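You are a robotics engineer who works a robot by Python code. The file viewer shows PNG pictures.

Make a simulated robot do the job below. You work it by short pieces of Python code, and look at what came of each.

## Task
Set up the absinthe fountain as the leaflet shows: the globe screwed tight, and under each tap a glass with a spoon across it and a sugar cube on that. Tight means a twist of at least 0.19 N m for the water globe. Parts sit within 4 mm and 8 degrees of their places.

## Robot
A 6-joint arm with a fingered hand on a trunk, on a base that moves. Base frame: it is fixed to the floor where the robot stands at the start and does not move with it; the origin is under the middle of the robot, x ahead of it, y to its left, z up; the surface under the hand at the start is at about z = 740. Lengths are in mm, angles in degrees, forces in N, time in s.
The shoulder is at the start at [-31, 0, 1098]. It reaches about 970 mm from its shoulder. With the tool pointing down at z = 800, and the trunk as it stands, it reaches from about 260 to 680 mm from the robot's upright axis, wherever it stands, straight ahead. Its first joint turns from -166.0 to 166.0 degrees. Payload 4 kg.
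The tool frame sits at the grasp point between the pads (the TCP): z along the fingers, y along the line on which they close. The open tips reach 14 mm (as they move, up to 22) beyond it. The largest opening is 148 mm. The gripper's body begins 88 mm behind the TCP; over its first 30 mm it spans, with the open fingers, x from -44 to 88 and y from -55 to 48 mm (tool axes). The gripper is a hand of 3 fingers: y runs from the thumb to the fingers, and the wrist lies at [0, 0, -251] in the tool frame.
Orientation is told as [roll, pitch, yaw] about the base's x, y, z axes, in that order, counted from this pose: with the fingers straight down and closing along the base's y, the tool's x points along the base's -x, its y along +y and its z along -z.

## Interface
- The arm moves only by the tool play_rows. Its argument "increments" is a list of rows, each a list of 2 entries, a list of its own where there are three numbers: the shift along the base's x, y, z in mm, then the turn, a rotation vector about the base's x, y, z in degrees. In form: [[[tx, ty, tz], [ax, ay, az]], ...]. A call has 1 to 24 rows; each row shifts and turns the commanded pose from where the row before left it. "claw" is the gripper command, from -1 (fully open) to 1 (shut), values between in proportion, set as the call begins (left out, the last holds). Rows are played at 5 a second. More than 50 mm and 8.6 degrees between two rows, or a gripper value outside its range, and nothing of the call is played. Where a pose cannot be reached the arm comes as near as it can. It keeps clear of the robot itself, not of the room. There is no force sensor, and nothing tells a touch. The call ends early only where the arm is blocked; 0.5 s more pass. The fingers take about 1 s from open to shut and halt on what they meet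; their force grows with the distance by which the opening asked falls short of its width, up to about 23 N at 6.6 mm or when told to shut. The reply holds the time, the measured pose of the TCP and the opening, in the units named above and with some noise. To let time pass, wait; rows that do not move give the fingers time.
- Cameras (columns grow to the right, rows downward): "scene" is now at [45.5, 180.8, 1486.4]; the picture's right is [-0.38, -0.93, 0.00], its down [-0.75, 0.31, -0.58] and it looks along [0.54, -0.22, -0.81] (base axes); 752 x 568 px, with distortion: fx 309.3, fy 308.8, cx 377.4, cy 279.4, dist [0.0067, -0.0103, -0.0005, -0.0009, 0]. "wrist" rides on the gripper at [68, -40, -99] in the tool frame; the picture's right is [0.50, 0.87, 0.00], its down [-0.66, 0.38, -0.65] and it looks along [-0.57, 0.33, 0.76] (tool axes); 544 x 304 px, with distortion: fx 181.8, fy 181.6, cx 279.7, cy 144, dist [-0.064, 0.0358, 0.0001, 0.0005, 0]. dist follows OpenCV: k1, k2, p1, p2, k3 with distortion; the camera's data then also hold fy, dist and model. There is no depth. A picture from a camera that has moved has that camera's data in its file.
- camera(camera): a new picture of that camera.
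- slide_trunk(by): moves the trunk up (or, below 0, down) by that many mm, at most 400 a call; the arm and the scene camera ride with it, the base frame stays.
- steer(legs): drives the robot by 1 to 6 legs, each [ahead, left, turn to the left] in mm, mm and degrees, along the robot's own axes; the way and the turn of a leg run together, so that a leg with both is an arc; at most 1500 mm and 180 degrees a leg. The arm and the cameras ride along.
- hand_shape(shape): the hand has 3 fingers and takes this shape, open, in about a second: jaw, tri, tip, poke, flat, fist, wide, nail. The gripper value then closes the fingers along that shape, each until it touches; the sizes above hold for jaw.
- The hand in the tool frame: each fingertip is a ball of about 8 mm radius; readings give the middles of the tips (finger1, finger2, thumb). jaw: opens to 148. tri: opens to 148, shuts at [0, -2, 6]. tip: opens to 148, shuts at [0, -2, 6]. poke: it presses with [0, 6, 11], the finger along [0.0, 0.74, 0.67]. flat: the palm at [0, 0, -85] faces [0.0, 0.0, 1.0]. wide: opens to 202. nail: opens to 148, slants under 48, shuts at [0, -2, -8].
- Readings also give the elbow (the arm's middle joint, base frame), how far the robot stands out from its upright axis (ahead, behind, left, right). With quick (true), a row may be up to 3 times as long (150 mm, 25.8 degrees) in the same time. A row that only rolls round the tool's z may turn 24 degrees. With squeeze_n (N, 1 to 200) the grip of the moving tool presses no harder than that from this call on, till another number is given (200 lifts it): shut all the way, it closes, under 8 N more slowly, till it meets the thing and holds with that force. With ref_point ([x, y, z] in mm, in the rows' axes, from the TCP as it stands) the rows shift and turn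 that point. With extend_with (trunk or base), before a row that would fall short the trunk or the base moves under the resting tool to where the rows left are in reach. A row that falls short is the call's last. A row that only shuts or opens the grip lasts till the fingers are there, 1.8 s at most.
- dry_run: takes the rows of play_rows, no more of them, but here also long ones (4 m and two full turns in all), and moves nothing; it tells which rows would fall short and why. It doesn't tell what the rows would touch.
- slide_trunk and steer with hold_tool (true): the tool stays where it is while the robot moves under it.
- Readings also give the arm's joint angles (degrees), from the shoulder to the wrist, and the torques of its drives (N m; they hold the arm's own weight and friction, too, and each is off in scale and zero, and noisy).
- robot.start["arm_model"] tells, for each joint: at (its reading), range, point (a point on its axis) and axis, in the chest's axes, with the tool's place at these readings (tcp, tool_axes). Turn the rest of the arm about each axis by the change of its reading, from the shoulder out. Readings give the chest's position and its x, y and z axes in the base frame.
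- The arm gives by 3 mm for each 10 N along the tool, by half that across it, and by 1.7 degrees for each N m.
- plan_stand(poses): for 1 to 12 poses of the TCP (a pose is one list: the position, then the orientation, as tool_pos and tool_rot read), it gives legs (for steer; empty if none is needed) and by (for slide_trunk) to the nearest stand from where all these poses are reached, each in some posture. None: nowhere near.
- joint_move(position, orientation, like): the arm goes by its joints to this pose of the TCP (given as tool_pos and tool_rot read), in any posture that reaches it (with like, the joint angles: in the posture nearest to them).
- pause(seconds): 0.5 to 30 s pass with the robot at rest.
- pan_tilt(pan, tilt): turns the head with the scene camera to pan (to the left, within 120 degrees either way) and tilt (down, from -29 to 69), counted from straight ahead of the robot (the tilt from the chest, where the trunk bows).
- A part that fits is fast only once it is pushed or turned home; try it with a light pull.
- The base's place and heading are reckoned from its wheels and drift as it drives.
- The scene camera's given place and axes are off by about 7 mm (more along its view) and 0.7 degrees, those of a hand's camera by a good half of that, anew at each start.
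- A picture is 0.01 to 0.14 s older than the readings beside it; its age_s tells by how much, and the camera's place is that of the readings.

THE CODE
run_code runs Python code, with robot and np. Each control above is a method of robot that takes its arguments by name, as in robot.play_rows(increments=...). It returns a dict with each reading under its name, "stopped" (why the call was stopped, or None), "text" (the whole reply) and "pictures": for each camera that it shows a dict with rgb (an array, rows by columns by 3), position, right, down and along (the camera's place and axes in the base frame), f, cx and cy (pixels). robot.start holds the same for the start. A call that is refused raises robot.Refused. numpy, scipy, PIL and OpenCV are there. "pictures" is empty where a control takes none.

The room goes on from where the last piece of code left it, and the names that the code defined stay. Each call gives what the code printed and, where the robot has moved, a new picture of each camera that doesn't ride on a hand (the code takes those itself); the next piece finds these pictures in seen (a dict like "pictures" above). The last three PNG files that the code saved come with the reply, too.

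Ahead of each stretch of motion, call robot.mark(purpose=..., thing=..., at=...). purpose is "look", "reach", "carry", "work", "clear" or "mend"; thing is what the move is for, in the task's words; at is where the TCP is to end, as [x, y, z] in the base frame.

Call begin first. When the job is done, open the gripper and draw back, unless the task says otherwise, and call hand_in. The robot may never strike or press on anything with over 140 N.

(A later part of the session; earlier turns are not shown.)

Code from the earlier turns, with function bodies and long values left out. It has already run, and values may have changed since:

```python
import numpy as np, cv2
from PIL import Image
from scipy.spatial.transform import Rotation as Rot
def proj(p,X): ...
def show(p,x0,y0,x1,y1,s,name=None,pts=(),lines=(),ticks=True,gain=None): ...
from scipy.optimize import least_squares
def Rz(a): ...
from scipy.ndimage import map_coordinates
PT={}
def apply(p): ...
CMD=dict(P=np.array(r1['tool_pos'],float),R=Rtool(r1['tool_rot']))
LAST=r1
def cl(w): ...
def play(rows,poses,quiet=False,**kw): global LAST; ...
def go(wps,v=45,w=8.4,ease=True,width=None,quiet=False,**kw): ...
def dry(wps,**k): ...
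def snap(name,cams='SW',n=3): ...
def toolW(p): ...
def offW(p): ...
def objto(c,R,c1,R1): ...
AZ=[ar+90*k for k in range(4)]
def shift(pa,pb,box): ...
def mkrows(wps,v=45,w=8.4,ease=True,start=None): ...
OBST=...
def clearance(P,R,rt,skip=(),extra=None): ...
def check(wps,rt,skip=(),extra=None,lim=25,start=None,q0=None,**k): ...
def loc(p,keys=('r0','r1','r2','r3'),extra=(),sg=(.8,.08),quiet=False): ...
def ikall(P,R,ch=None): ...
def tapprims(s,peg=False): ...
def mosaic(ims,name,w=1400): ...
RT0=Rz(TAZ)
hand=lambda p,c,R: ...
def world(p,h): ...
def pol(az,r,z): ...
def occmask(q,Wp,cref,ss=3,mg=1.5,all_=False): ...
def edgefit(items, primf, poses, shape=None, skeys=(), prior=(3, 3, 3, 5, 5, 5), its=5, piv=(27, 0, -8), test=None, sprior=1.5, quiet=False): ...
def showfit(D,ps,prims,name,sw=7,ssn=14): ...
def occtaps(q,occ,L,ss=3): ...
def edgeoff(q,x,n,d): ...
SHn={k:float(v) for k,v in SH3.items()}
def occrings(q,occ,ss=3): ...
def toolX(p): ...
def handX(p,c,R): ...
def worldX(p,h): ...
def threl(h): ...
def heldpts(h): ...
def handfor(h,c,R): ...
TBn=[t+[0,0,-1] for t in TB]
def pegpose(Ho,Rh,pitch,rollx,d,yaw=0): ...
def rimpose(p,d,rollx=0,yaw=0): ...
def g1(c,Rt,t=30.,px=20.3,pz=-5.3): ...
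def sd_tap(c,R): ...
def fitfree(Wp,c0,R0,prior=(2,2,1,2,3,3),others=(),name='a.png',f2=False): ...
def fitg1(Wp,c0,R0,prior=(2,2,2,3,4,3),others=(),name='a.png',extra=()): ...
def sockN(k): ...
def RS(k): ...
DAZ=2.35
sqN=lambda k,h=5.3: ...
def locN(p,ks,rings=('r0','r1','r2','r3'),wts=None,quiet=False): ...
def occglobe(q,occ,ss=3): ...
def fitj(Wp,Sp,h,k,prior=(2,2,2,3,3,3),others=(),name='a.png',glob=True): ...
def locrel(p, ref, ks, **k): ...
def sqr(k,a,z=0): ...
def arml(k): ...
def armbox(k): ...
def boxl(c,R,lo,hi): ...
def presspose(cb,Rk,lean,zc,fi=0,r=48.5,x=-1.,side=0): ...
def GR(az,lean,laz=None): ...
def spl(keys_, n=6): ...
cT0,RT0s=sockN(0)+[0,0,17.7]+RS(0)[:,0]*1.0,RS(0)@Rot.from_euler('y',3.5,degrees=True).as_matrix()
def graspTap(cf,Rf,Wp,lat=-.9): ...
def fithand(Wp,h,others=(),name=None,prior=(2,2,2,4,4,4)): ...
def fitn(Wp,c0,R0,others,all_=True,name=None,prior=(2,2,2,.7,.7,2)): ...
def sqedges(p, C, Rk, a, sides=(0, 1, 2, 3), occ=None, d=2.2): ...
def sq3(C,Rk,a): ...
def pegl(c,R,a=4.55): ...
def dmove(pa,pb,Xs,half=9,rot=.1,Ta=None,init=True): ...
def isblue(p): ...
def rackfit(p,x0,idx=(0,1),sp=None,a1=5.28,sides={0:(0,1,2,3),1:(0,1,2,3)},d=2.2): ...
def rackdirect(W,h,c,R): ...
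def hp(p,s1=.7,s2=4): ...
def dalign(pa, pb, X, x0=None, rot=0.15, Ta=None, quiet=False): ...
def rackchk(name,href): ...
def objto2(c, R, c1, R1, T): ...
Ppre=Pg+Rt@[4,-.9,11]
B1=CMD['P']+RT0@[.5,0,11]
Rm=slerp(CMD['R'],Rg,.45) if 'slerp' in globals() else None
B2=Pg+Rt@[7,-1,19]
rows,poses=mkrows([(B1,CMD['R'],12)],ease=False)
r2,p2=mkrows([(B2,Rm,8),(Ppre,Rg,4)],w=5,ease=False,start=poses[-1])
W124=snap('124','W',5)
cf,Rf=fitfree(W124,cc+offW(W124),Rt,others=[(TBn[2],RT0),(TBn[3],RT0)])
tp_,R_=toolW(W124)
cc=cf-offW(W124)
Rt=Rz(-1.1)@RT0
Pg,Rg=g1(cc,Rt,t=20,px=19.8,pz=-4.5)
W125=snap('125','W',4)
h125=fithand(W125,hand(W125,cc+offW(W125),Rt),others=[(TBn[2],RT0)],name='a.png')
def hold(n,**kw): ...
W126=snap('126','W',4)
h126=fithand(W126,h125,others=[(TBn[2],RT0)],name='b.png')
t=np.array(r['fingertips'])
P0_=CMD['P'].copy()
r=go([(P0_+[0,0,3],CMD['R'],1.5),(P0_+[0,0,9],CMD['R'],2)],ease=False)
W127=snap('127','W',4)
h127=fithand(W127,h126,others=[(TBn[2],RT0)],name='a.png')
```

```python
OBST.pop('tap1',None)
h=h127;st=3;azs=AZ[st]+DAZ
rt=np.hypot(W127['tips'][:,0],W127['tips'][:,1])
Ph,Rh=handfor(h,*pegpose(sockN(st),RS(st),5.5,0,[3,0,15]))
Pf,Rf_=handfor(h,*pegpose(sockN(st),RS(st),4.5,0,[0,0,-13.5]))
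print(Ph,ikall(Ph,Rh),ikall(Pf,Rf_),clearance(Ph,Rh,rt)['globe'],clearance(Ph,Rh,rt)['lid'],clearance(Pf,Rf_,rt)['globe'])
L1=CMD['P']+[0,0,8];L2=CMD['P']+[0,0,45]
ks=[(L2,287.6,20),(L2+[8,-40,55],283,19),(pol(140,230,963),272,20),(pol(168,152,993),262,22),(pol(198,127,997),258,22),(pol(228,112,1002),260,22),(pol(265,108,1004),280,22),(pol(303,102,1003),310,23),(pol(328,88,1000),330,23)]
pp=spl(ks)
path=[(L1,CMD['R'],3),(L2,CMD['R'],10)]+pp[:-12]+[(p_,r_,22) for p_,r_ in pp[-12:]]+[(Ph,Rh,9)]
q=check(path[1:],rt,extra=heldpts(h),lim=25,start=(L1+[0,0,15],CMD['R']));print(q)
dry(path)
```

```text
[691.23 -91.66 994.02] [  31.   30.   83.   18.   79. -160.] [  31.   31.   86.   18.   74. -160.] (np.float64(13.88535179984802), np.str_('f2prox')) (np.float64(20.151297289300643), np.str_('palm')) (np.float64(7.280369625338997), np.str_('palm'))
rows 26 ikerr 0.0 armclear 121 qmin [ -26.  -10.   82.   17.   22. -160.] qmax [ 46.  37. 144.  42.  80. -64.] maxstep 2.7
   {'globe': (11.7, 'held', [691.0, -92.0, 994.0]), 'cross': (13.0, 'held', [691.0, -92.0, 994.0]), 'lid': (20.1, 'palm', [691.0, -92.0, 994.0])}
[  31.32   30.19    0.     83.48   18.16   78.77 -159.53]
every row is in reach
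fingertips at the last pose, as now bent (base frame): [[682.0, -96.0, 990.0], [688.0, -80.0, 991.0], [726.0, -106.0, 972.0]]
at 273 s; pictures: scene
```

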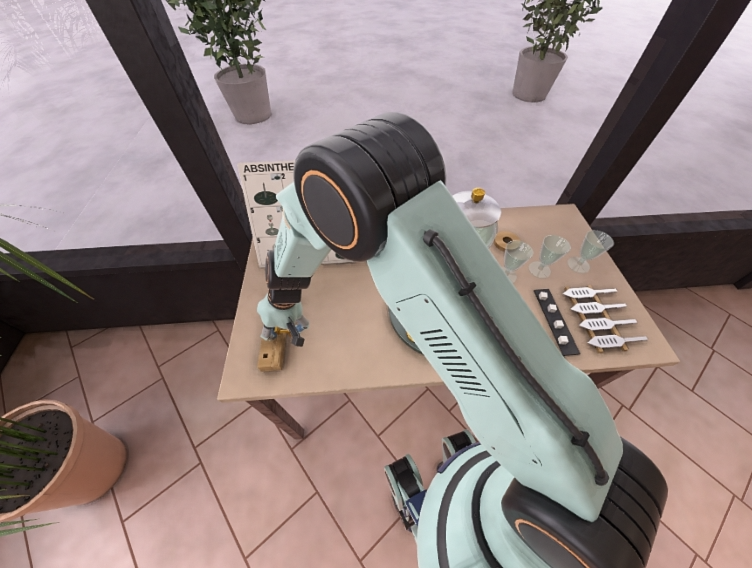

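```python
r=go(path[:2],ease=False)
W128=snap('128','W',3);sft=shift(W127,W128,(276,140,300,163));print(sft)
h128=fithand(W128,h127,others=[(TBn[2],RT0)],name='b.png')
tp_,R_=toolW(W128);c_,Rr=world(W128,h128);th=(tp_+R_@W128['tips'][2]-c_)@Rr
assert abs(th[1])<2 and th[2]<-17
r=go(path[2:])
S129,W129=snap('129',n=4)
h129=fithand(W129,h128,name='b.png')
Image.fromarray(cv2.resize(W129['rgb'],None,fx=2.4,fy=2.4,interpolation=cv2.INTER_CUBIC)).save('a.png')
```

```text
t 274.5 pos [425.0, 331.3, 843.3] rot [19.9, 0.0, 17.3] err [-0.18  0.54  0.7 ] [-0.13  0.02 -0.3 ] w 37.1  
  tips [[8.8, 4.0, 6.3], [-7.8, 4.3, 5.8], [0.4, -43.1, 5.6]] q [-25.7, 35.8, 0.0, 101.8, 27.9, 22.9, -71.4] tau [-0.86, -18.93, -0.24, -5.57, 0.06, 0.03, -0.02]
[-0.43  0.37]
 d [-0.  0. -0. -0. -0. -0.] sd [0.17 0.2  0.21 0.37 0.28 0.3 ]
 n [166] rms 0.46
hand axis in tap: lean out 17.6  side -2.8 tool x in tap [ 0.01 -1.   -0.05]
 tips in tap [[19.9, -9.0, -6.1], [19.7, 7.6, -4.6], [65.0, 0.5, -19.1]] [-0.62 24.63  6.95] [[8.8, 4.0, 6.3], [-7.8, 4.3, 5.8], [0.4, -43.1, 5.6]]
t 279.7 pos [690.9, -90.7, 995.1] rot [23.0, -3.3, 66.1] err [-0.28  0.94  1.1 ] [ 0.05 -0.01 -0.  ] w 36.7  
  tips [[8.2, 5.5, 6.0], [-8.3, 5.7, 6.2], [-0.4, -42.3, 5.6]] q [31.4, 30.1, 0.0, 83.4, 18.2, 79.0, -159.5] tau [1.72, -19.21, -0.87, -6.56, 0.19, 0.47, -0.08]
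 d [-0.02  0.02 -0.03 -0.02 -0.02  0.  ] sd [0.18 0.28 0.31 0.59 0.5  0.47]
 n [174] rms 0.48
hand axis in tap: lean out 16.0  side -5.4 tool x in tap [-0.02 -1.   -0.09]
 tips in tap [[19.0, -8.7, -5.6], [19.2, 7.7, -4.2], [65.3, -0.2, -17.6]] [-0.54 25.32  6.67] [[8.2, 5.5, 6.0], [-8.3, 5.7, 6.2], [-0.4, -42.3, 5.6]]
at 280 s; pictures: scene, b.png, a.png
```

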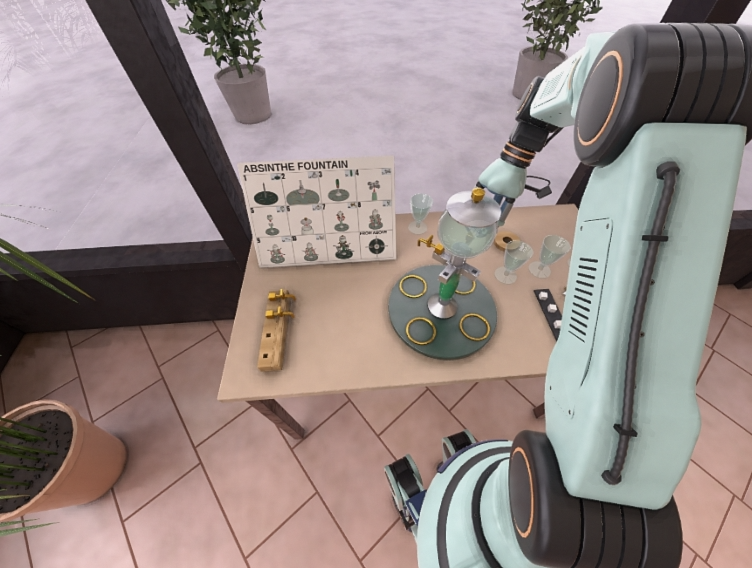

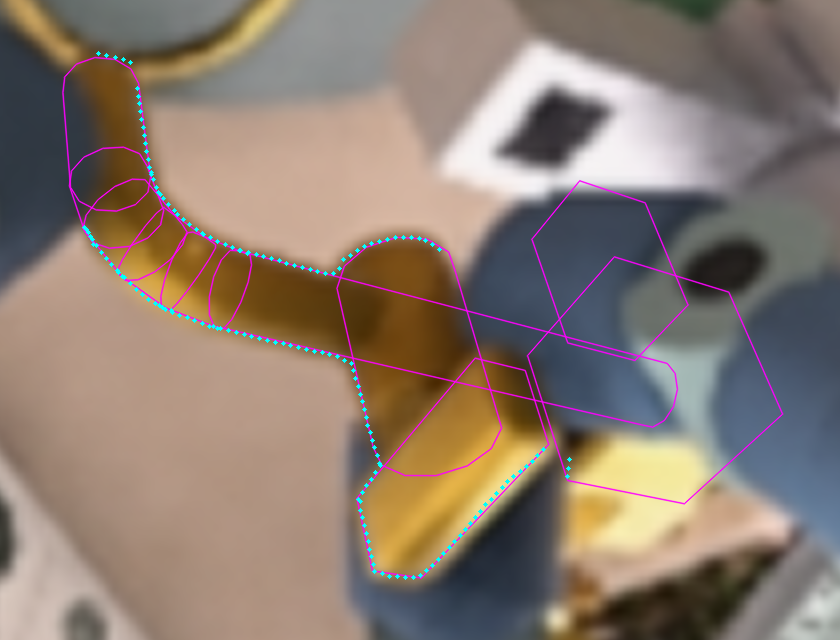

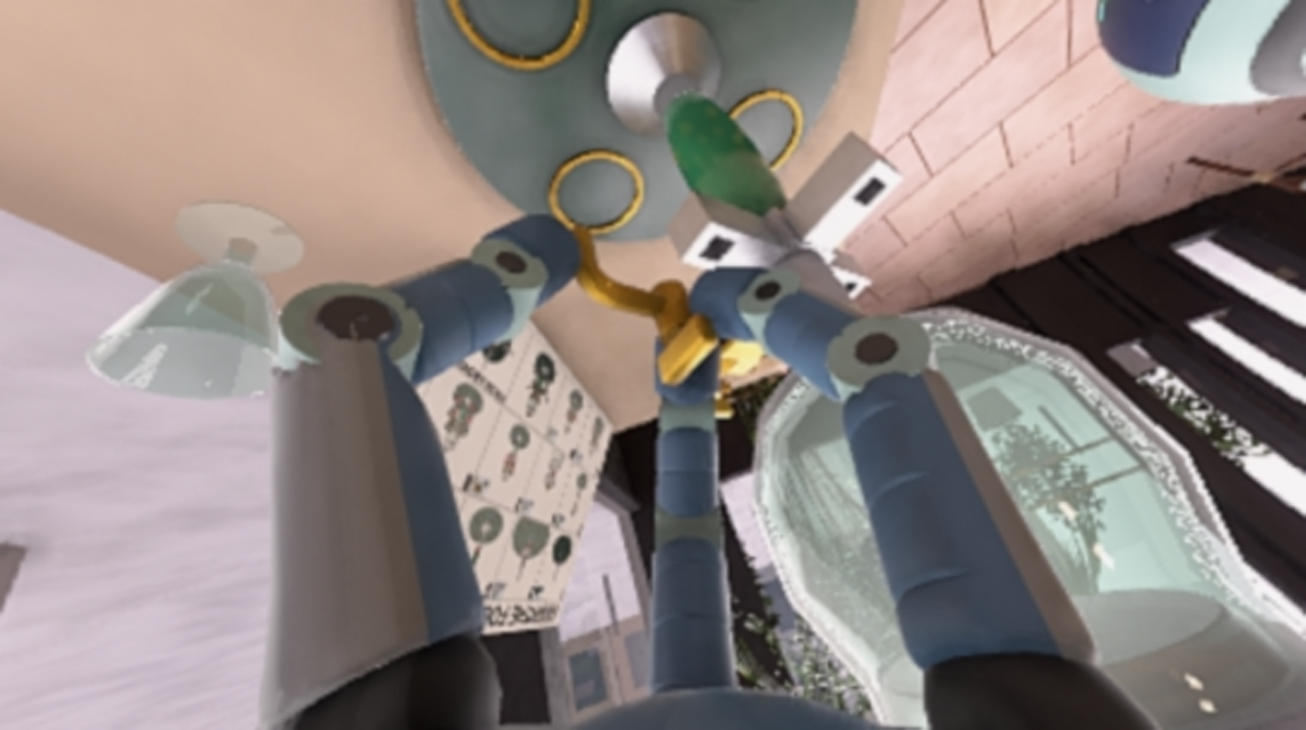

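```python
W129b=snap('129b','W',12);W129b['nom']=W129['nom'];apply(W129b)
locN(W129b,[3,2],wts={3:.1,2:.15})
locN(S129,[1,2],rings=('r0','r1','r2'))
def fitW(Wp,h,k,others=(),name='a.png',prior=(1.5,1.5,1.5,2,2,2),show_=True):
    c0,R0=worldX(Wp,h)
    for i in range(3):
        o=occrings(Wp,occtaps(Wp,occmask(Wp,Wp,c0+R0@[20,0,-8],mg=1.8),others))
        ps,s=edgefit([(Wp,0,o)],lambda s:tapprims(s),[(c0,R0)],SHn,prior=prior,test=lambda ci,co:(ci>45)&(ci-co>25),piv=(25,0,-8),quiet=i<2);c0,R0=ps[0]
    if name: showfit(edgefit.D,ps,tapprims(s,True),name,sw=9)
    h=handX(Wp,c0,R0);tp_,R_=toolX(Wp);print(' tips in tap',[((tp_+R_@t_-c0)@R0).round(1) for t_ in Wp['tips']]);threl(h)
    print(' angles (pitch,roll,yaw)',Rot.from_matrix(RS(k).T@R0).as_euler('yxz',degrees=True).round(1),'peg tip',((c0+R0@[0,0,-31]-sockN(k))@RS(k)).round(2))
    return c0,R0,h
c,R,h129=fitW(W129b,h128,3)
bw=(280,88,325,165)
mosaic([show(W129b,*bw,10),show(W129b,*bw,10,lines=armbox(3)+[sqr(3,5.3)]+pegl(c,R)+boxl(c,R,(-7.5,-7.5,-16),(7.5,7.5,0))),show(W128,*bw,10)],'b.png')
```

```text
loc W129b 5 [-1.31  0.15 -0.03 -0.02  0.05 -0.01] res 0.73
   res [(3, [0.01, -0.09]), (2, [0.05, 0.73])]
loc S129 5 [ 0.19  0.17 -0.21  0.    0.    0.  ] res 0.16
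   res [(1, [0.05, -0.16]), (2, [-0.13, 0.1])]
 d [ 0.03 -0.11  0.08 -0.18  0.11  0.22] sd [0.19 0.26 0.31 0.63 0.49 0.41]
 n [169] rms 0.50
 tips in tap [array([19.1, -8.9, -5.4]), array([19.3,  7.6, -4.4]), array([ 65.5,  -0.6, -17.2])]
hand axis in tap: lean out 15.5  side -4.4 tool x in tap [-0.03 -1.   -0.07]
 angles (pitch,roll,yaw) [ 7.5 -0.6  2. ] peg tip [ 3.03  0.27 16.05]
at 280 s; pictures: a.png, b.png
```

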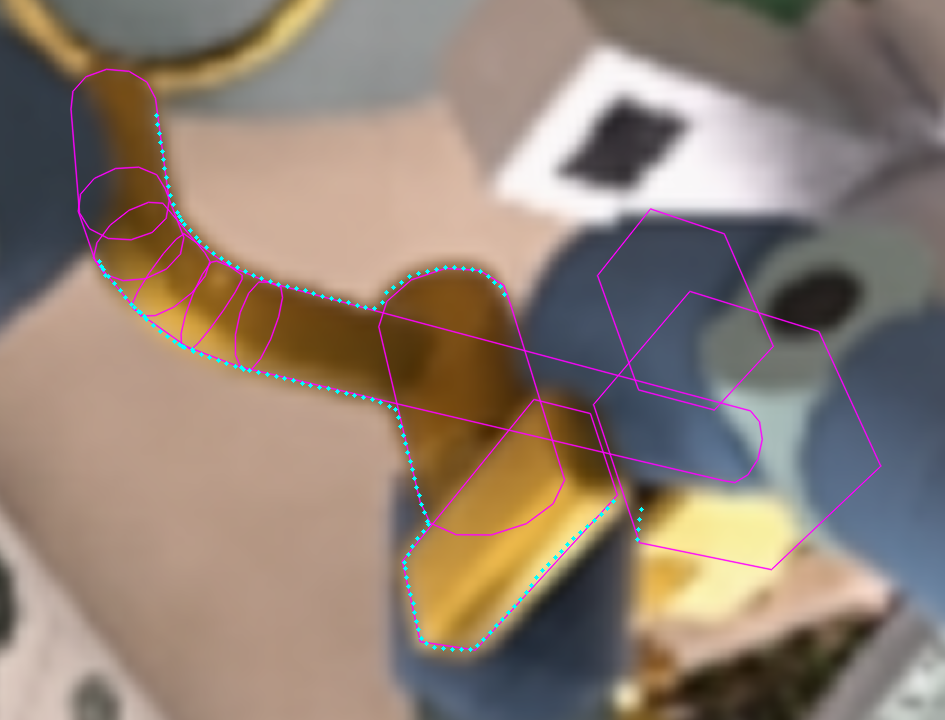

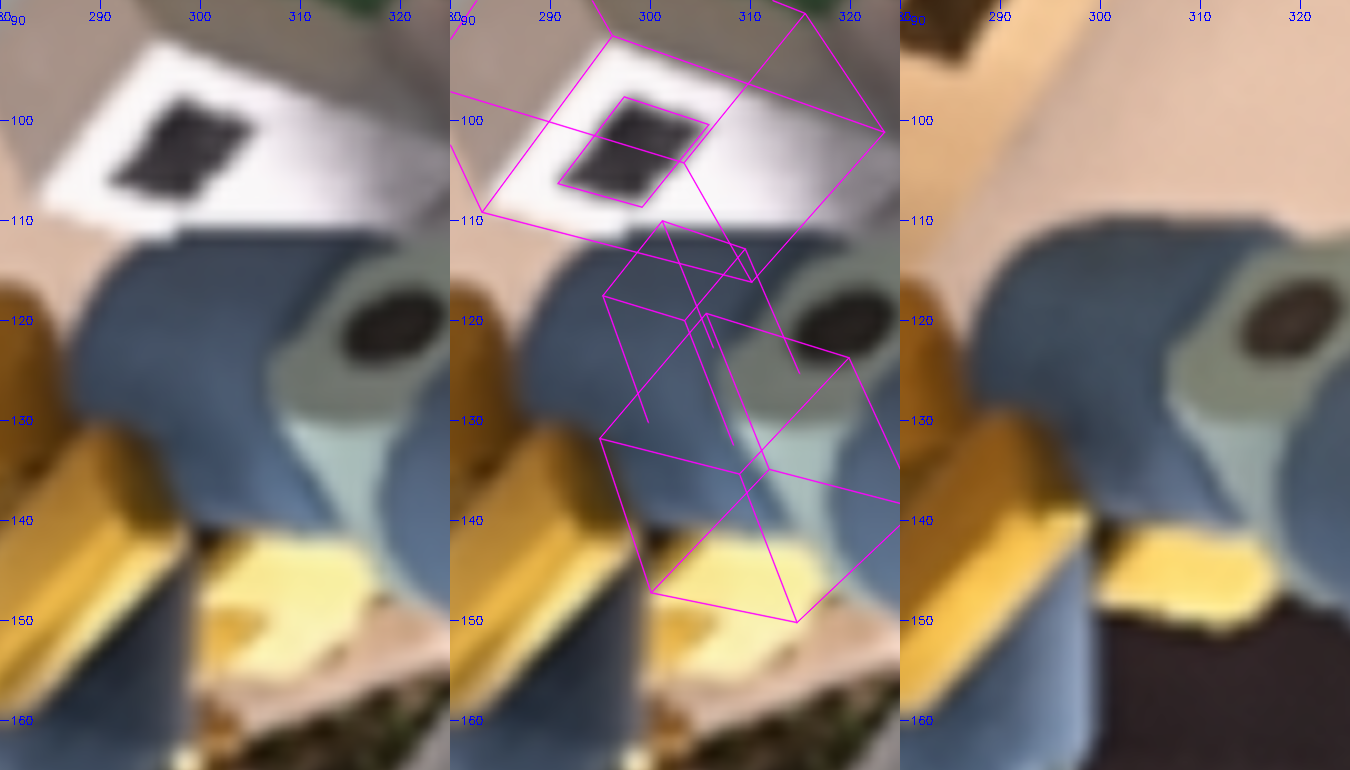

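```python
P1,R1=objto(c,R,*pegpose(sockN(3),RS(3),5.8,-.2,[.2,.1,3.6],yaw=.6))
print(clearance(P1,R1,rt)['globe'])
r=go([(P1,R1)],v=3.5,w=1)
W130=snap('130','W',12);W130['ex']=W129b['ex'].copy();apply(W130)
print(shift(W129b,W130,(276,140,298,163)))
loc(W130)
c,R,h130=fitW(W130,h129,3,others=[(cT0,RT0s)])
mosaic([show(W130,*bw,10),show(W130,*bw,10,lines=armbox(3)+[sqr(3,5.3)]+pegl(c,R)+boxl(c,R,(-7.5,-7.5,-16),(7.5,7.5,0)))],'b.png')
```

```text
(np.float64(9.278341098344542), np.str_('palm'))
t 281.2 pos [687.3, -90.9, 983.4] rot [21.4, -3.6, 64.9] err [-0.18  0.24  1.1 ] [-0.13  0.12  0.  ] w 37.2  
  tips [[8.2, 5.5, 6.0], [-7.6, 6.1, 5.8], [-0.4, -42.3, 5.6]] q [31.2, 29.1, 0.0, 86.9, 18.6, 74.7, -159.3] tau [2.11, -18.59, -0.17, -6.49, 0.2, 0.48, -0.06]
[ 0.15 -0.11]
loc W130 2 [ 0.98 -1.22 -0.52  0.05  0.03  0.02] res 0.13
 d [-0.   -0.    0.    0.    0.01  0.  ] sd [0.18 0.25 0.3  0.6  0.47 0.4 ]
 n [171] rms 0.48
 tips in tap [array([19.1, -8.7, -5.4]), array([19.3,  7. , -3.8]), array([ 65.7,  -1.1, -16.8])]
hand axis in tap: lean out 15.0  side -5.1 tool x in tap [-0.04 -1.   -0.08]
 angles (pitch,roll,yaw) [ 6.2 -0.7  1.7] peg tip [-0.22 -2.48  2.77]
at 281 s; pictures: scene, a.png, b.png
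```

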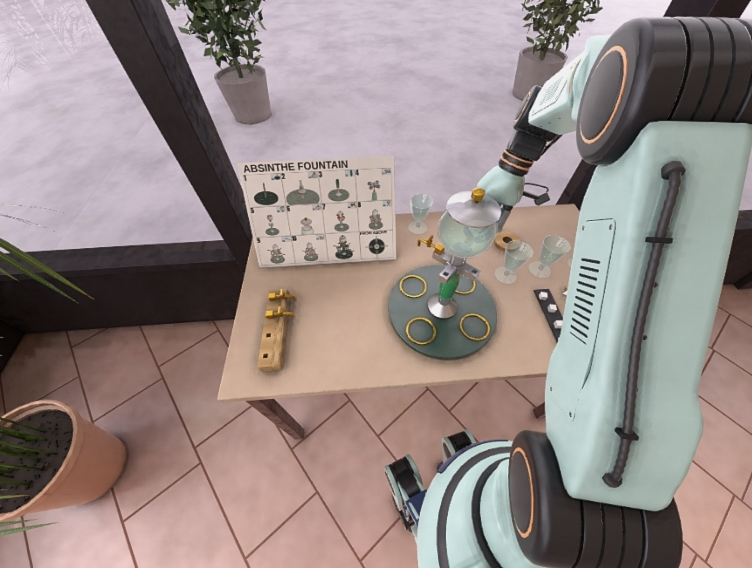

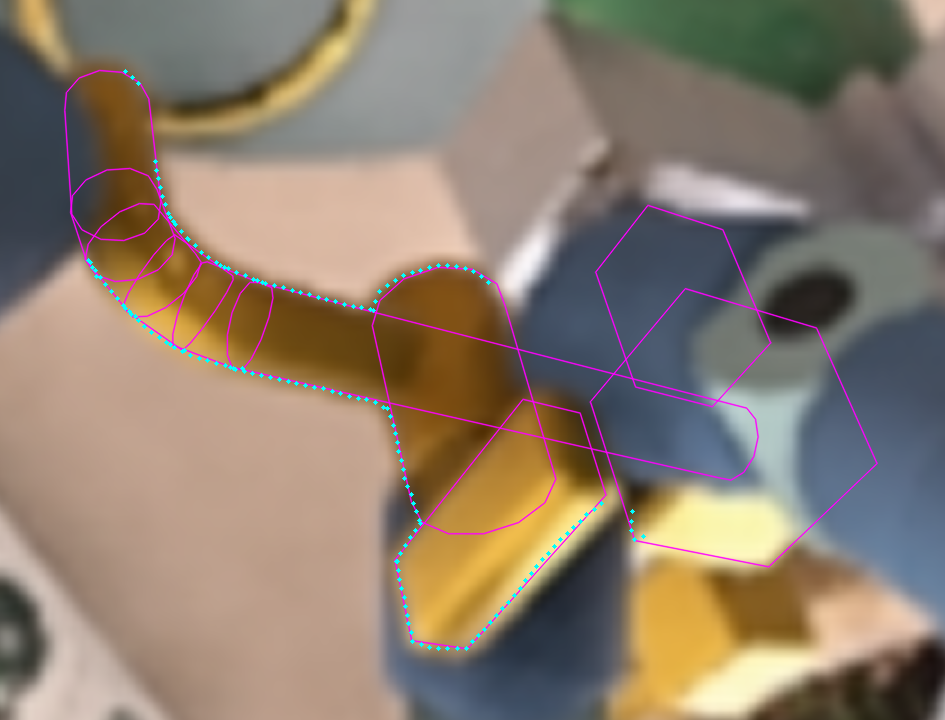

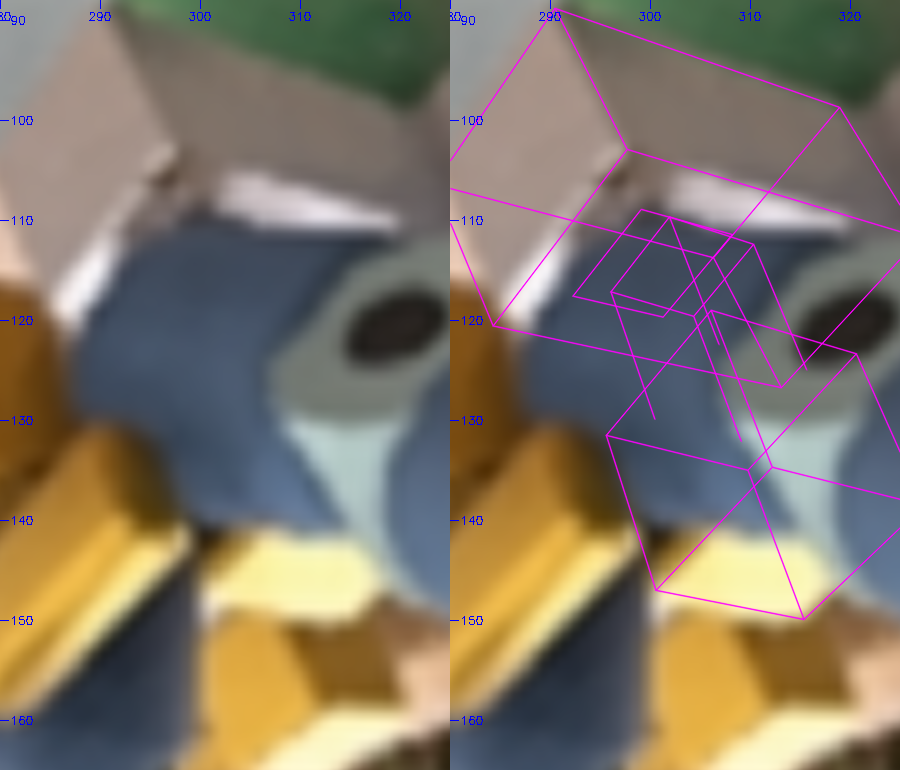

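```python
_edgeoff0=edgeoff
def edgeoff(q,x,n,d):
    _edgeoff0.mode=edgeoff.mode
    o,st_,ci,co=_e0(q,x,n,d)
    if edgeoff.mode=='gold':
        s=np.linspace(-d,d,21);Pn=x[:,None,:]+s[None,:,None]*n[:,None,:];a=q['rgb'].astype(float)
        v=np.stack([map_coordinates(a[...,k],[Pn[...,1],Pn[...,0]],order=1) for k in range(3)],-1)
        Ci=v[:,:3].mean(1);Co=v[:,-3:].mean(1);df=Co-Ci;L=np.linalg.norm(df,axis=1)
        al=np.clip(((v-Ci[:,None])*df[:,None]).sum(-1)/np.maximum(L,1e-6)[:,None]**2,0,1);o2=d-np.trapezoid(al,s,axis=1)
        m=(Ci[:,0]>225)&(Ci[:,1]>205)&(Ci[:,0]-Ci[:,2]>45)&(L>70)&~((ci>45)&(ci-co>30))
        o=np.where(m,o2,o);st_=np.where(m,.3,st_);ci=np.where(m,100,ci);co=np.where(m,0,co)
    return o,st_,ci,co
edgeoff.feats=_edgeoff0.feats;edgeoff.mode='gold';_e0=_edgeoff0
def crosspts(ks,k0,step=.7):
    # points on the faces of the cross that a hand camera at station k0 sees
    X=[]
    for k in ks:
        if k==k0:
            L=[[10.7,y,z] for y in np.arange(-13,13,step) for z in np.arange(-21,-1,step)]+[[x,-10.5,z] for x in np.arange(-22,11,step) for z in np.arange(-21,-1,step)]
        else:
            L=[[x,y,0] for x in np.arange(-22,14,step) for y in np.arange(-13,13,step)]+[[x,10.5,z] for x in np.arange(-22,13,step) for z in np.arange(-21,0,step)]
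        X.append(sockN(k)+np.array(L)@RS(k).T)
    return np.vstack(X)
def ringpts(ks): return np.vstack([PT['r%d'%k]+np.array([[r_*np.cos(a),r_*np.sin(a),0] for r_ in np.arange(29,43,1.5) for a in np.radians(np.arange(0,360,4))]) for k in ks])
def freeof(X,ps):
    m=np.ones(len(X),bool)
    for p,h in ps:
        c_,R_=worldX(p,h);o=occtaps(p,occmask(p,p,c_,mg=4,all_=True),[(c_,R_)]);u=np.round(proj(p,X)*3).astype(int)
        ins=(u[:,0]>12)&(u[:,1]>12)&(u[:,0]<o.shape[1]-12)&(u[:,1]<o.shape[0]-12);m&=ins;m[ins]&=o[u[ins,1],u[ins,0]]==0
    return X[m]
def setpose(p,T):
    # set the picture's correction so that toolX(p) is T
    def f(e):
        p['ex']=e;t,R_=toolX(p);return np.r_[t-T[0],Rot.from_matrix(R_@T[1].T).as_rotvec()*57.3]
    p['ex']=least_squares(f,np.zeros(6)).x;apply(p)
def relloc(pa,pb,k,ha,hb):
    X=freeof(np.vstack([crosspts([k,(k-1)%4],k),ringpts([k,(k+1)%4,(k+2)%4])]),[(pa,ha),(pb,hb)])
    T=dalign(pa,pb,X,Ta=toolX(pa));setpose(pb,T);print(' ex',pb['ex']);return X
c9,R9,h129=fitW(W129b,h129,3,name=None)
X=relloc(W129b,W130,3,h129,h130)
c,R,h130=fitW(W130,h129,3)
mosaic([show(W130,*bw,10,lines=armbox(3)+[sqr(3,5.3)]+pegl(c,R)+boxl(c,R,(-7.5,-7.5,-16),(7.5,7.5,0))),show(W130,170,0,400,150,4,lines=[X[i:i+1].repeat(2,0) for i in range(0,len(X),5)])],'b.png')
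```

```text
d [-0.    0.01 -0.    0.03  0.   -0.01] sd [0.19 0.24 0.26 0.54 0.34 0.35]
 n [177] rms 0.59
 tips in tap [array([19.1, -9. , -5.4]), array([19.2,  7.5, -4.6]), array([ 65.5,  -0.5, -17.3])]
hand axis in tap: lean out 15.5  side -3.4 tool x in tap [-0.02 -1.   -0.06]
 angles (pitch,roll,yaw) [7.5 0.1 1.3] peg tip [ 3.05  0.97 16.18]
dalign rms 0.70 rot [-0.17 -0.05  0.34] sd [0.11 0.09 0.05 0.01 0.02 0.03]
 ex [ 0.32  0.02  0.42  0.32  0.24 -0.16]
 d [-0.  0. -0. -0.  0.  0.] sd [0.17 0.23 0.23 0.47 0.32 0.35]
 n [187] rms 0.59
 tips in tap [array([19.2, -9. , -5.3]), array([19.1,  6.8, -4. ]), array([ 65.7,  -0.8, -16.9])]
hand axis in tap: lean out 15.2  side -3.9 tool x in tap [-0.02 -1.   -0.06]
 angles (pitch,roll,yaw) [6.  0.  0.9] peg tip [-0.49 -0.58  2.68]
at 281 s; pictures: a.png, b.png
```

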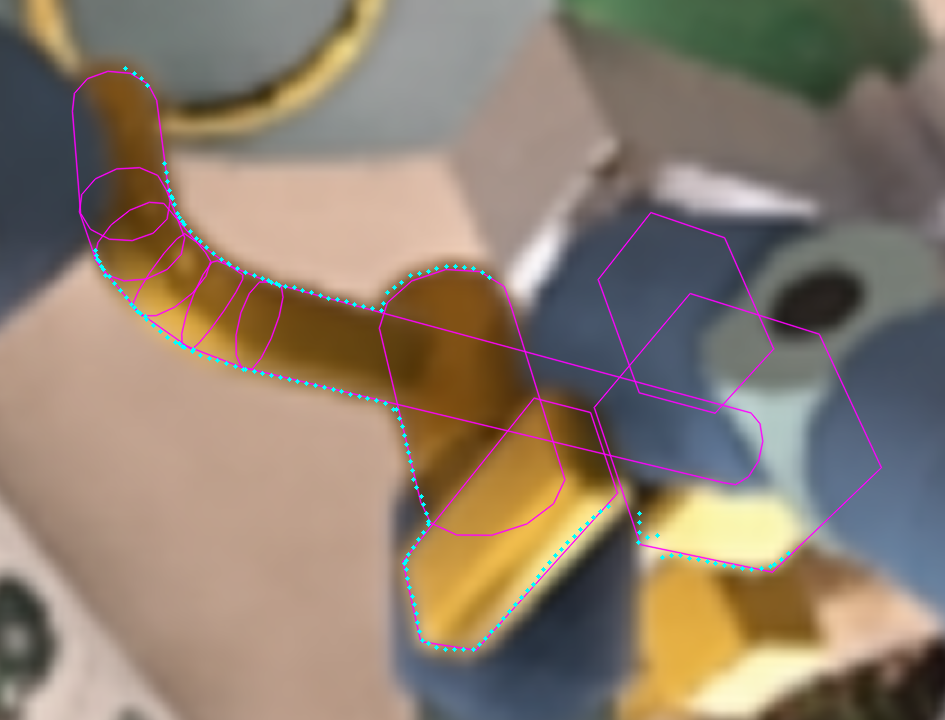

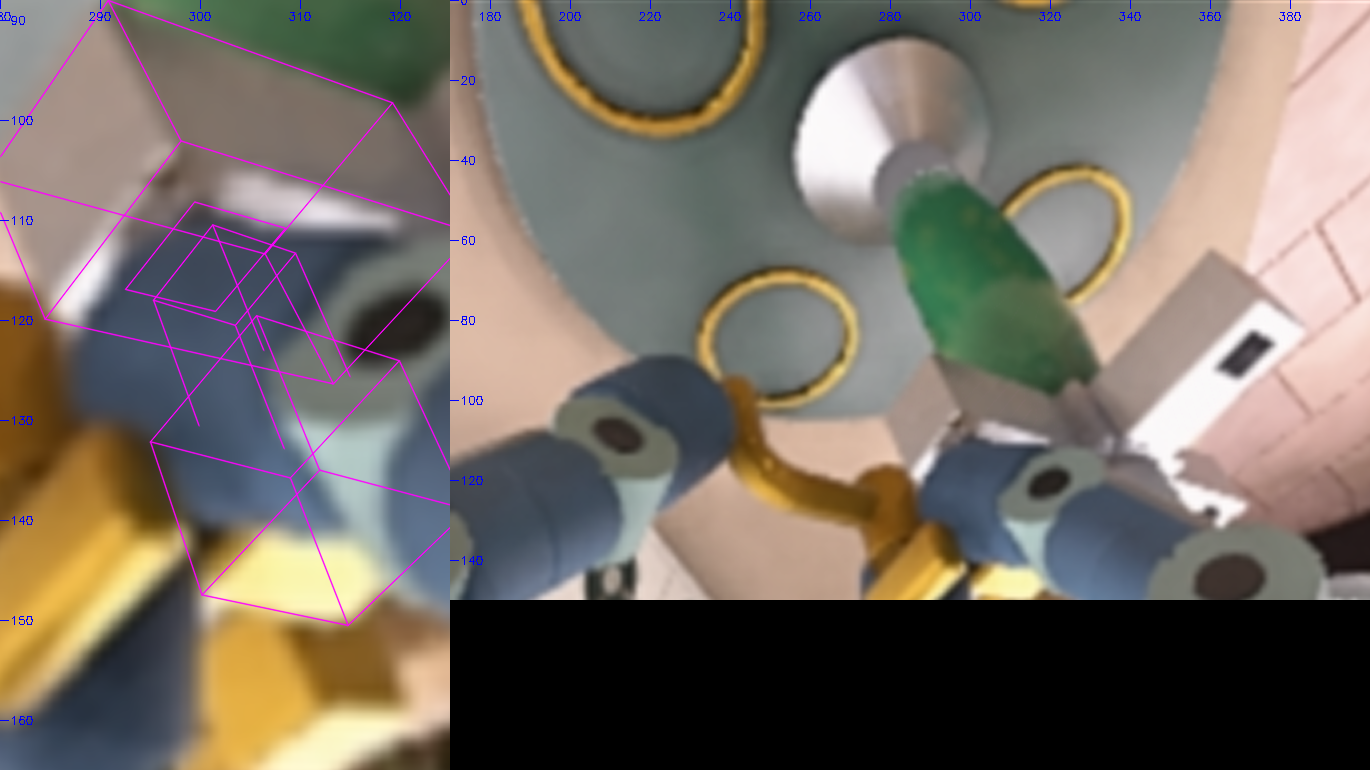

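```python
P0_=CMD['P'].copy();d=RS(3)@[.6,.85,0]
r=go([(P0_+d+[0,0,-.7],CMD['R'],1.4),(P0_+d+[0,0,-5.2],CMD['R'],1.5)],ease=False)
W131=snap('131','W',10);W131['ex']=W130['ex'].copy();apply(W131);print(shift(W130,W131,(276,140,298,163)))
X=relloc(W130,W131,3,h130,h130)
c,R,h131=fitW(W131,h130,3)
print('hand moved',(toolX(W131)[0]-toolX(W130)[0])@RS(3))
```

```text
t 282.4 pos [689.7, -91.7, 978.1] rot [21.4, -3.6, 64.9] err [ 1.32 -1.06  1.  ] [-0.13  0.12  0.  ] w 31.1  
  tips [[5.0, 0.0, 4.4], [-7.6, 1.9, 5.0], [-0.8, -36.6, 4.0]] q [31.2, 29.6, 0.0, 86.9, 18.6, 74.3, -159.5] tau [1.64, -18.98, -0.41, -5.87, 0.16, 0.28, -0.08]
[-13.57   6.65]
dalign rms 1.05 rot [ 0.19  0.1  -0.08] sd [0.1  0.08 0.04 0.01 0.02 0.02]
 ex [-2.99 -0.62  0.49  0.1   0.26 -0.09]
 d [0. 0. 0. 0. 0. 0.] sd [1.5 1.5 1.5 2.  2.  2. ]
 n [0] rms 0.00
 tips in tap [array([25. , -5.9, -5. ]), array([23.4,  6.7, -4.3]), array([ 60.6,  -0.5, -13.9])]
hand axis in tap: lean out 15.2  side -3.9 tool x in tap [-0.02 -1.   -0.06]
 angles (pitch,roll,yaw) [6.2 0.2 1. ] peg tip [ 0.47  0.12 -1.78]
hand moved [ 1.06  0.66 -4.57]
at 283 s; pictures: scene, a.png
```

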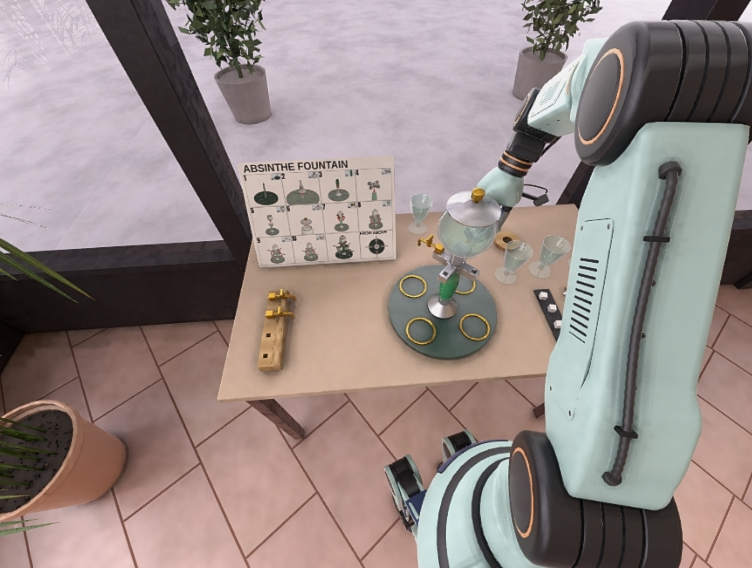

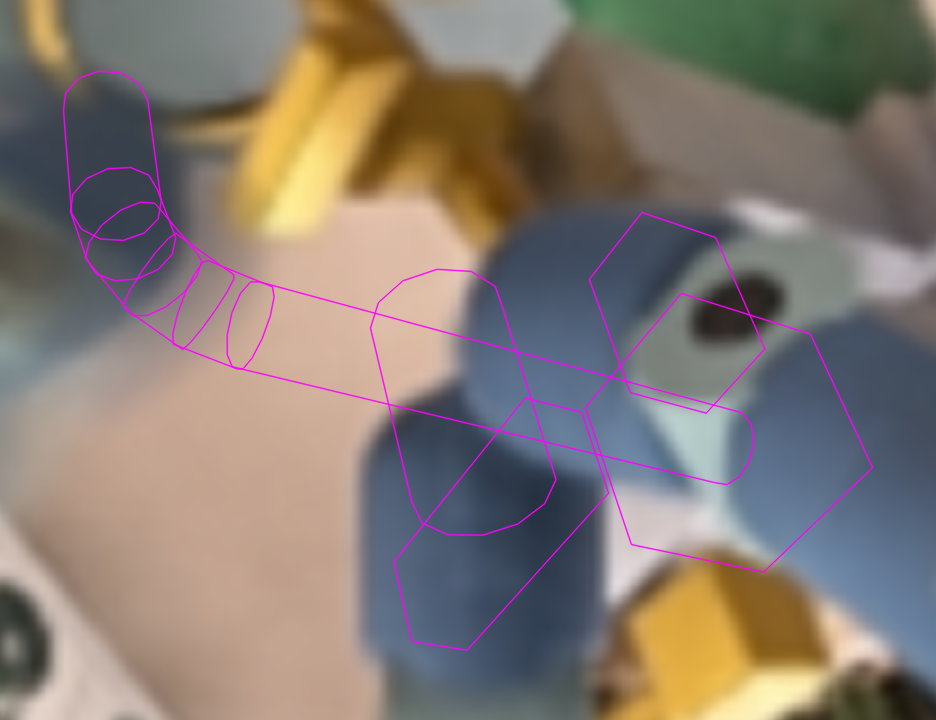

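```python
S132,W132=snap('132',n=4);W132['ex']=W131['ex'].copy();apply(W132);print(W132['tips'],LAST['clock'] if 'clock' in LAST else '')
show(W132,170,0,400,190,6,'a.png')
show(S132,400,170,560,380,5,'b.png')
rr=robot.camera(camera='wrist');print(rr['text'])
```

```text
[[  5.    0.    4.4]
 [ -7.6   1.9   5. ]
 [ -0.8 -36.6   4. ]] 282.4
taken
at 284 s; pictures: a.png, b.png
```

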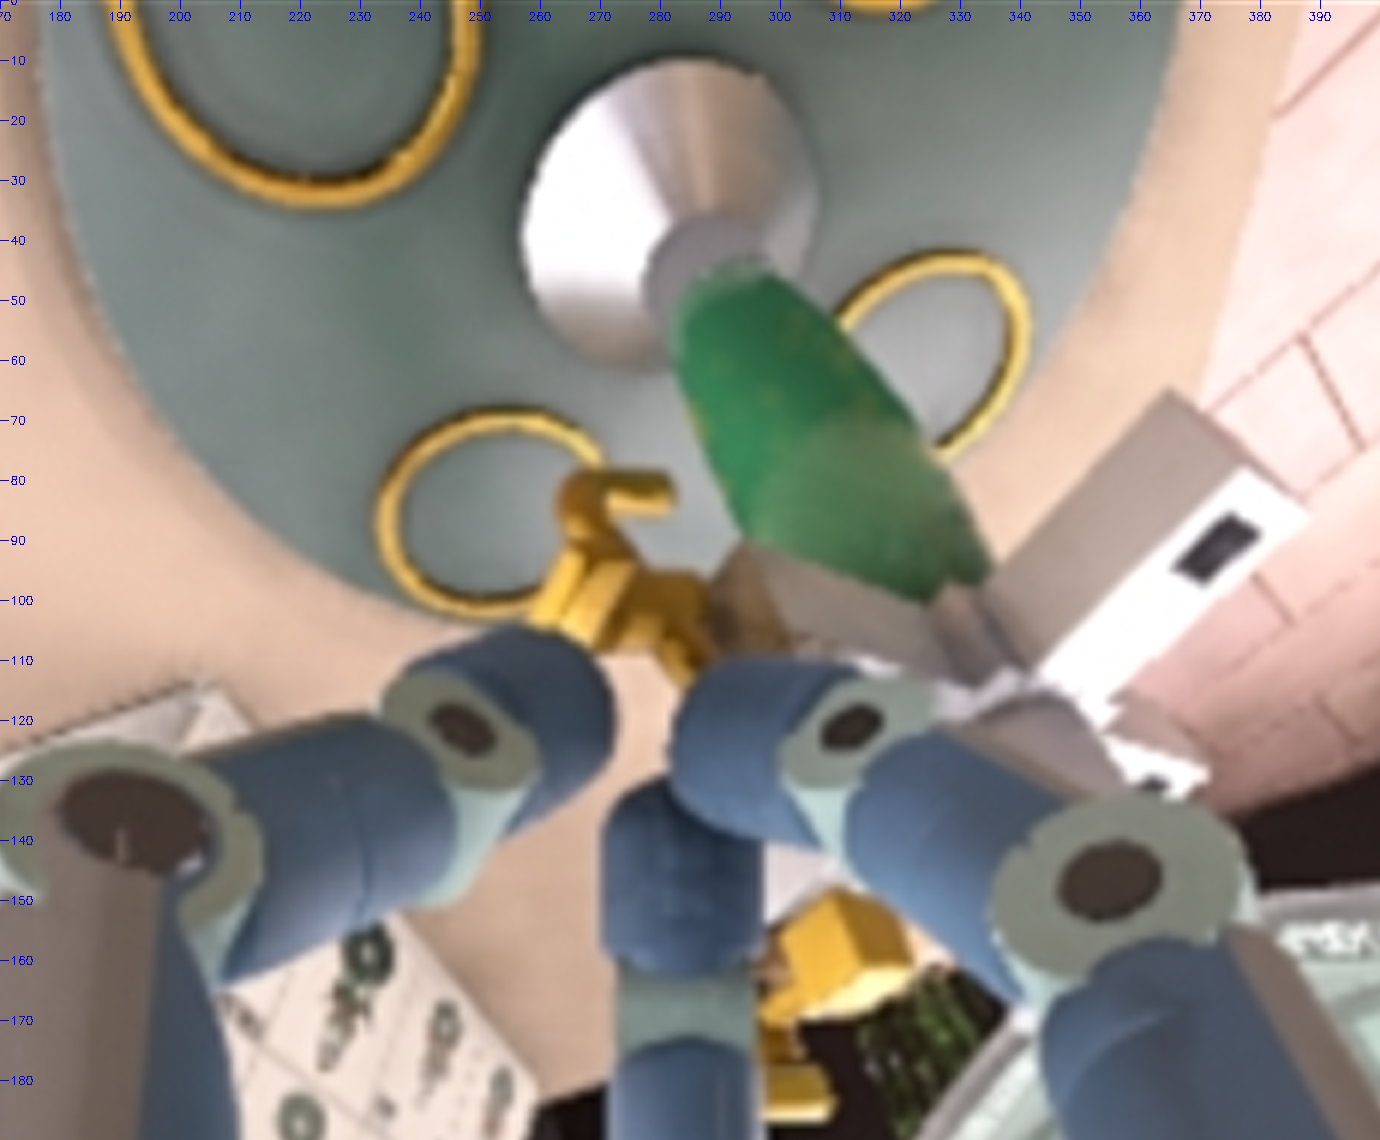

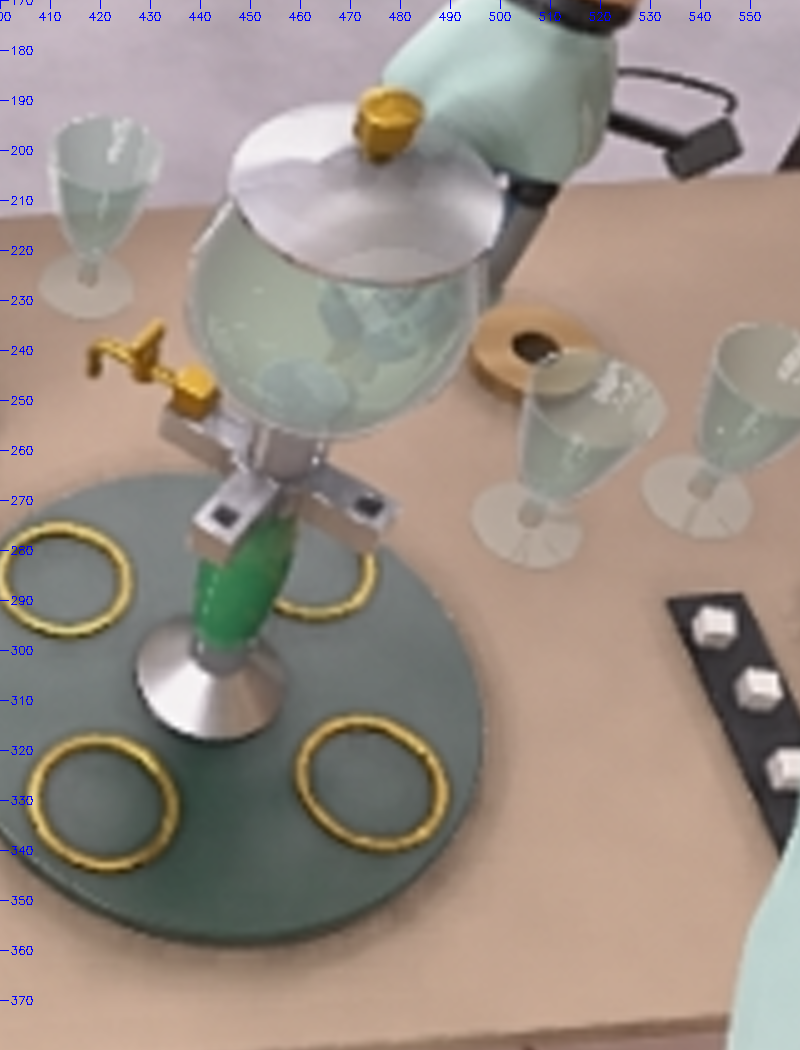

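```python
W133=snap('133','W',8);W133['ex']=W131['ex'].copy();apply(W133);print(shift(W132,W133,(258,75,292,112)),shift(W132,W133,(240,103,275,135)))
loc(W133);setpose(W133,toolX(W131)) 
def ptfit(p,L,uv,c0,R0,w=(10,60)):
    def f(x):
        R=Rot.from_rotvec(np.radians(x[3:])).as_matrix()@R0;return np.r_[(proj(p,c0+x[:3]+np.array(L,float)@R.T)-uv).ravel(),x[:3]/w[0],x[3:]/w[1]]
    s=least_squares(f,np.zeros(6));print('ptfit',s.fun[:-6].round(1));return c0+s.x[:3],Rot.from_rotvec(np.radians(s.x[3:])).as_matrix()@R0
R0=RS(3)@Rot.from_euler('y',85,degrees=True).as_matrix();c0=sockN(3)+RS(3)@[27,0,4]
c0,R0=ptfit(W133,[[55.6,0,-28],[52.9,0,-9.3],[28.4,0,-13.2],[28.4,0,9],[16,0,-6.6]],np.array([[281.5,82.5],[266.5,82.5],[286,101],[263,100],[285,113]]),c0,R0)
W133['tips']=np.array([[5,0,4.4],[-7.6,1.9,5],[-.8,-18,4]])
for i in range(3):
    ps,s=edgefit([(W133,0,occrings(W133,occmask(W133,W133,c0,mg=1.8,all_=True)))],lambda s:tapprims(s),[(c0,R0)],SHn,prior=(4,4,4,8,8,8),test=lambda ci,co:(ci>45)&(ci-co>25),piv=(35,0,-8),quiet=i<2);c0,R0=ps[0]
showfit(edgefit.D,ps,tapprims(s,True),'a.png',sw=10)
print((c0-sockN(3))@RS(3),Rot.from_matrix(RS(3).T@R0).as_euler('yxz',degrees=True),(RS(3).T@R0).round(2),'peg tip',(c0+R0@[0,0,-31]-sockN(3))@RS(3))
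tp_,R_=toolX(W133);print('tips in tap',[((tp_+R_@t_-c0)@R0).round(1) for t_ in W133['tips']],'in socket',[((tp_+R_@t_-sockN(3))@RS(3)).round(1) for t_ in W133['tips']])
show(W133,235,65,335,165,11,'b.png')
```

```text
[-0. -0.] [-0.  0.]
loc W133 3 [-1.19 -0.45 -0.81  0.03 -0.05 -0.01] res 0.2
ptfit [ 0.   0.   0.9 -0.3 -1.8  0.6 -0.1  0.5  0.9 -0.9]
 d [ 0.01  0.01 -0.01 -0.02  0.03  0.02] sd [0.65 0.54 0.76 0.8  0.3  0.39]
 n [86] rms 0.23
[18.53  1.65 14.08] [72.83  0.12  2.99] [[ 0.29 -0.05  0.95]
 [ 0.02  1.    0.05]
 [-0.96  0.    0.3 ]] peg tip [-11.05   0.12   4.93]
tips in tap [array([-4.2, -7.6, 11.1]), array([-5.4,  5.1, 10.3]), array([ 6.5, -2.5, 25.9])] in socket [array([28.3, -5.4, 21.3]), array([26.5,  7.2, 22.3]), array([45.3,  0.5, 15.5])]
at 284 s; pictures: a.png, b.png
```

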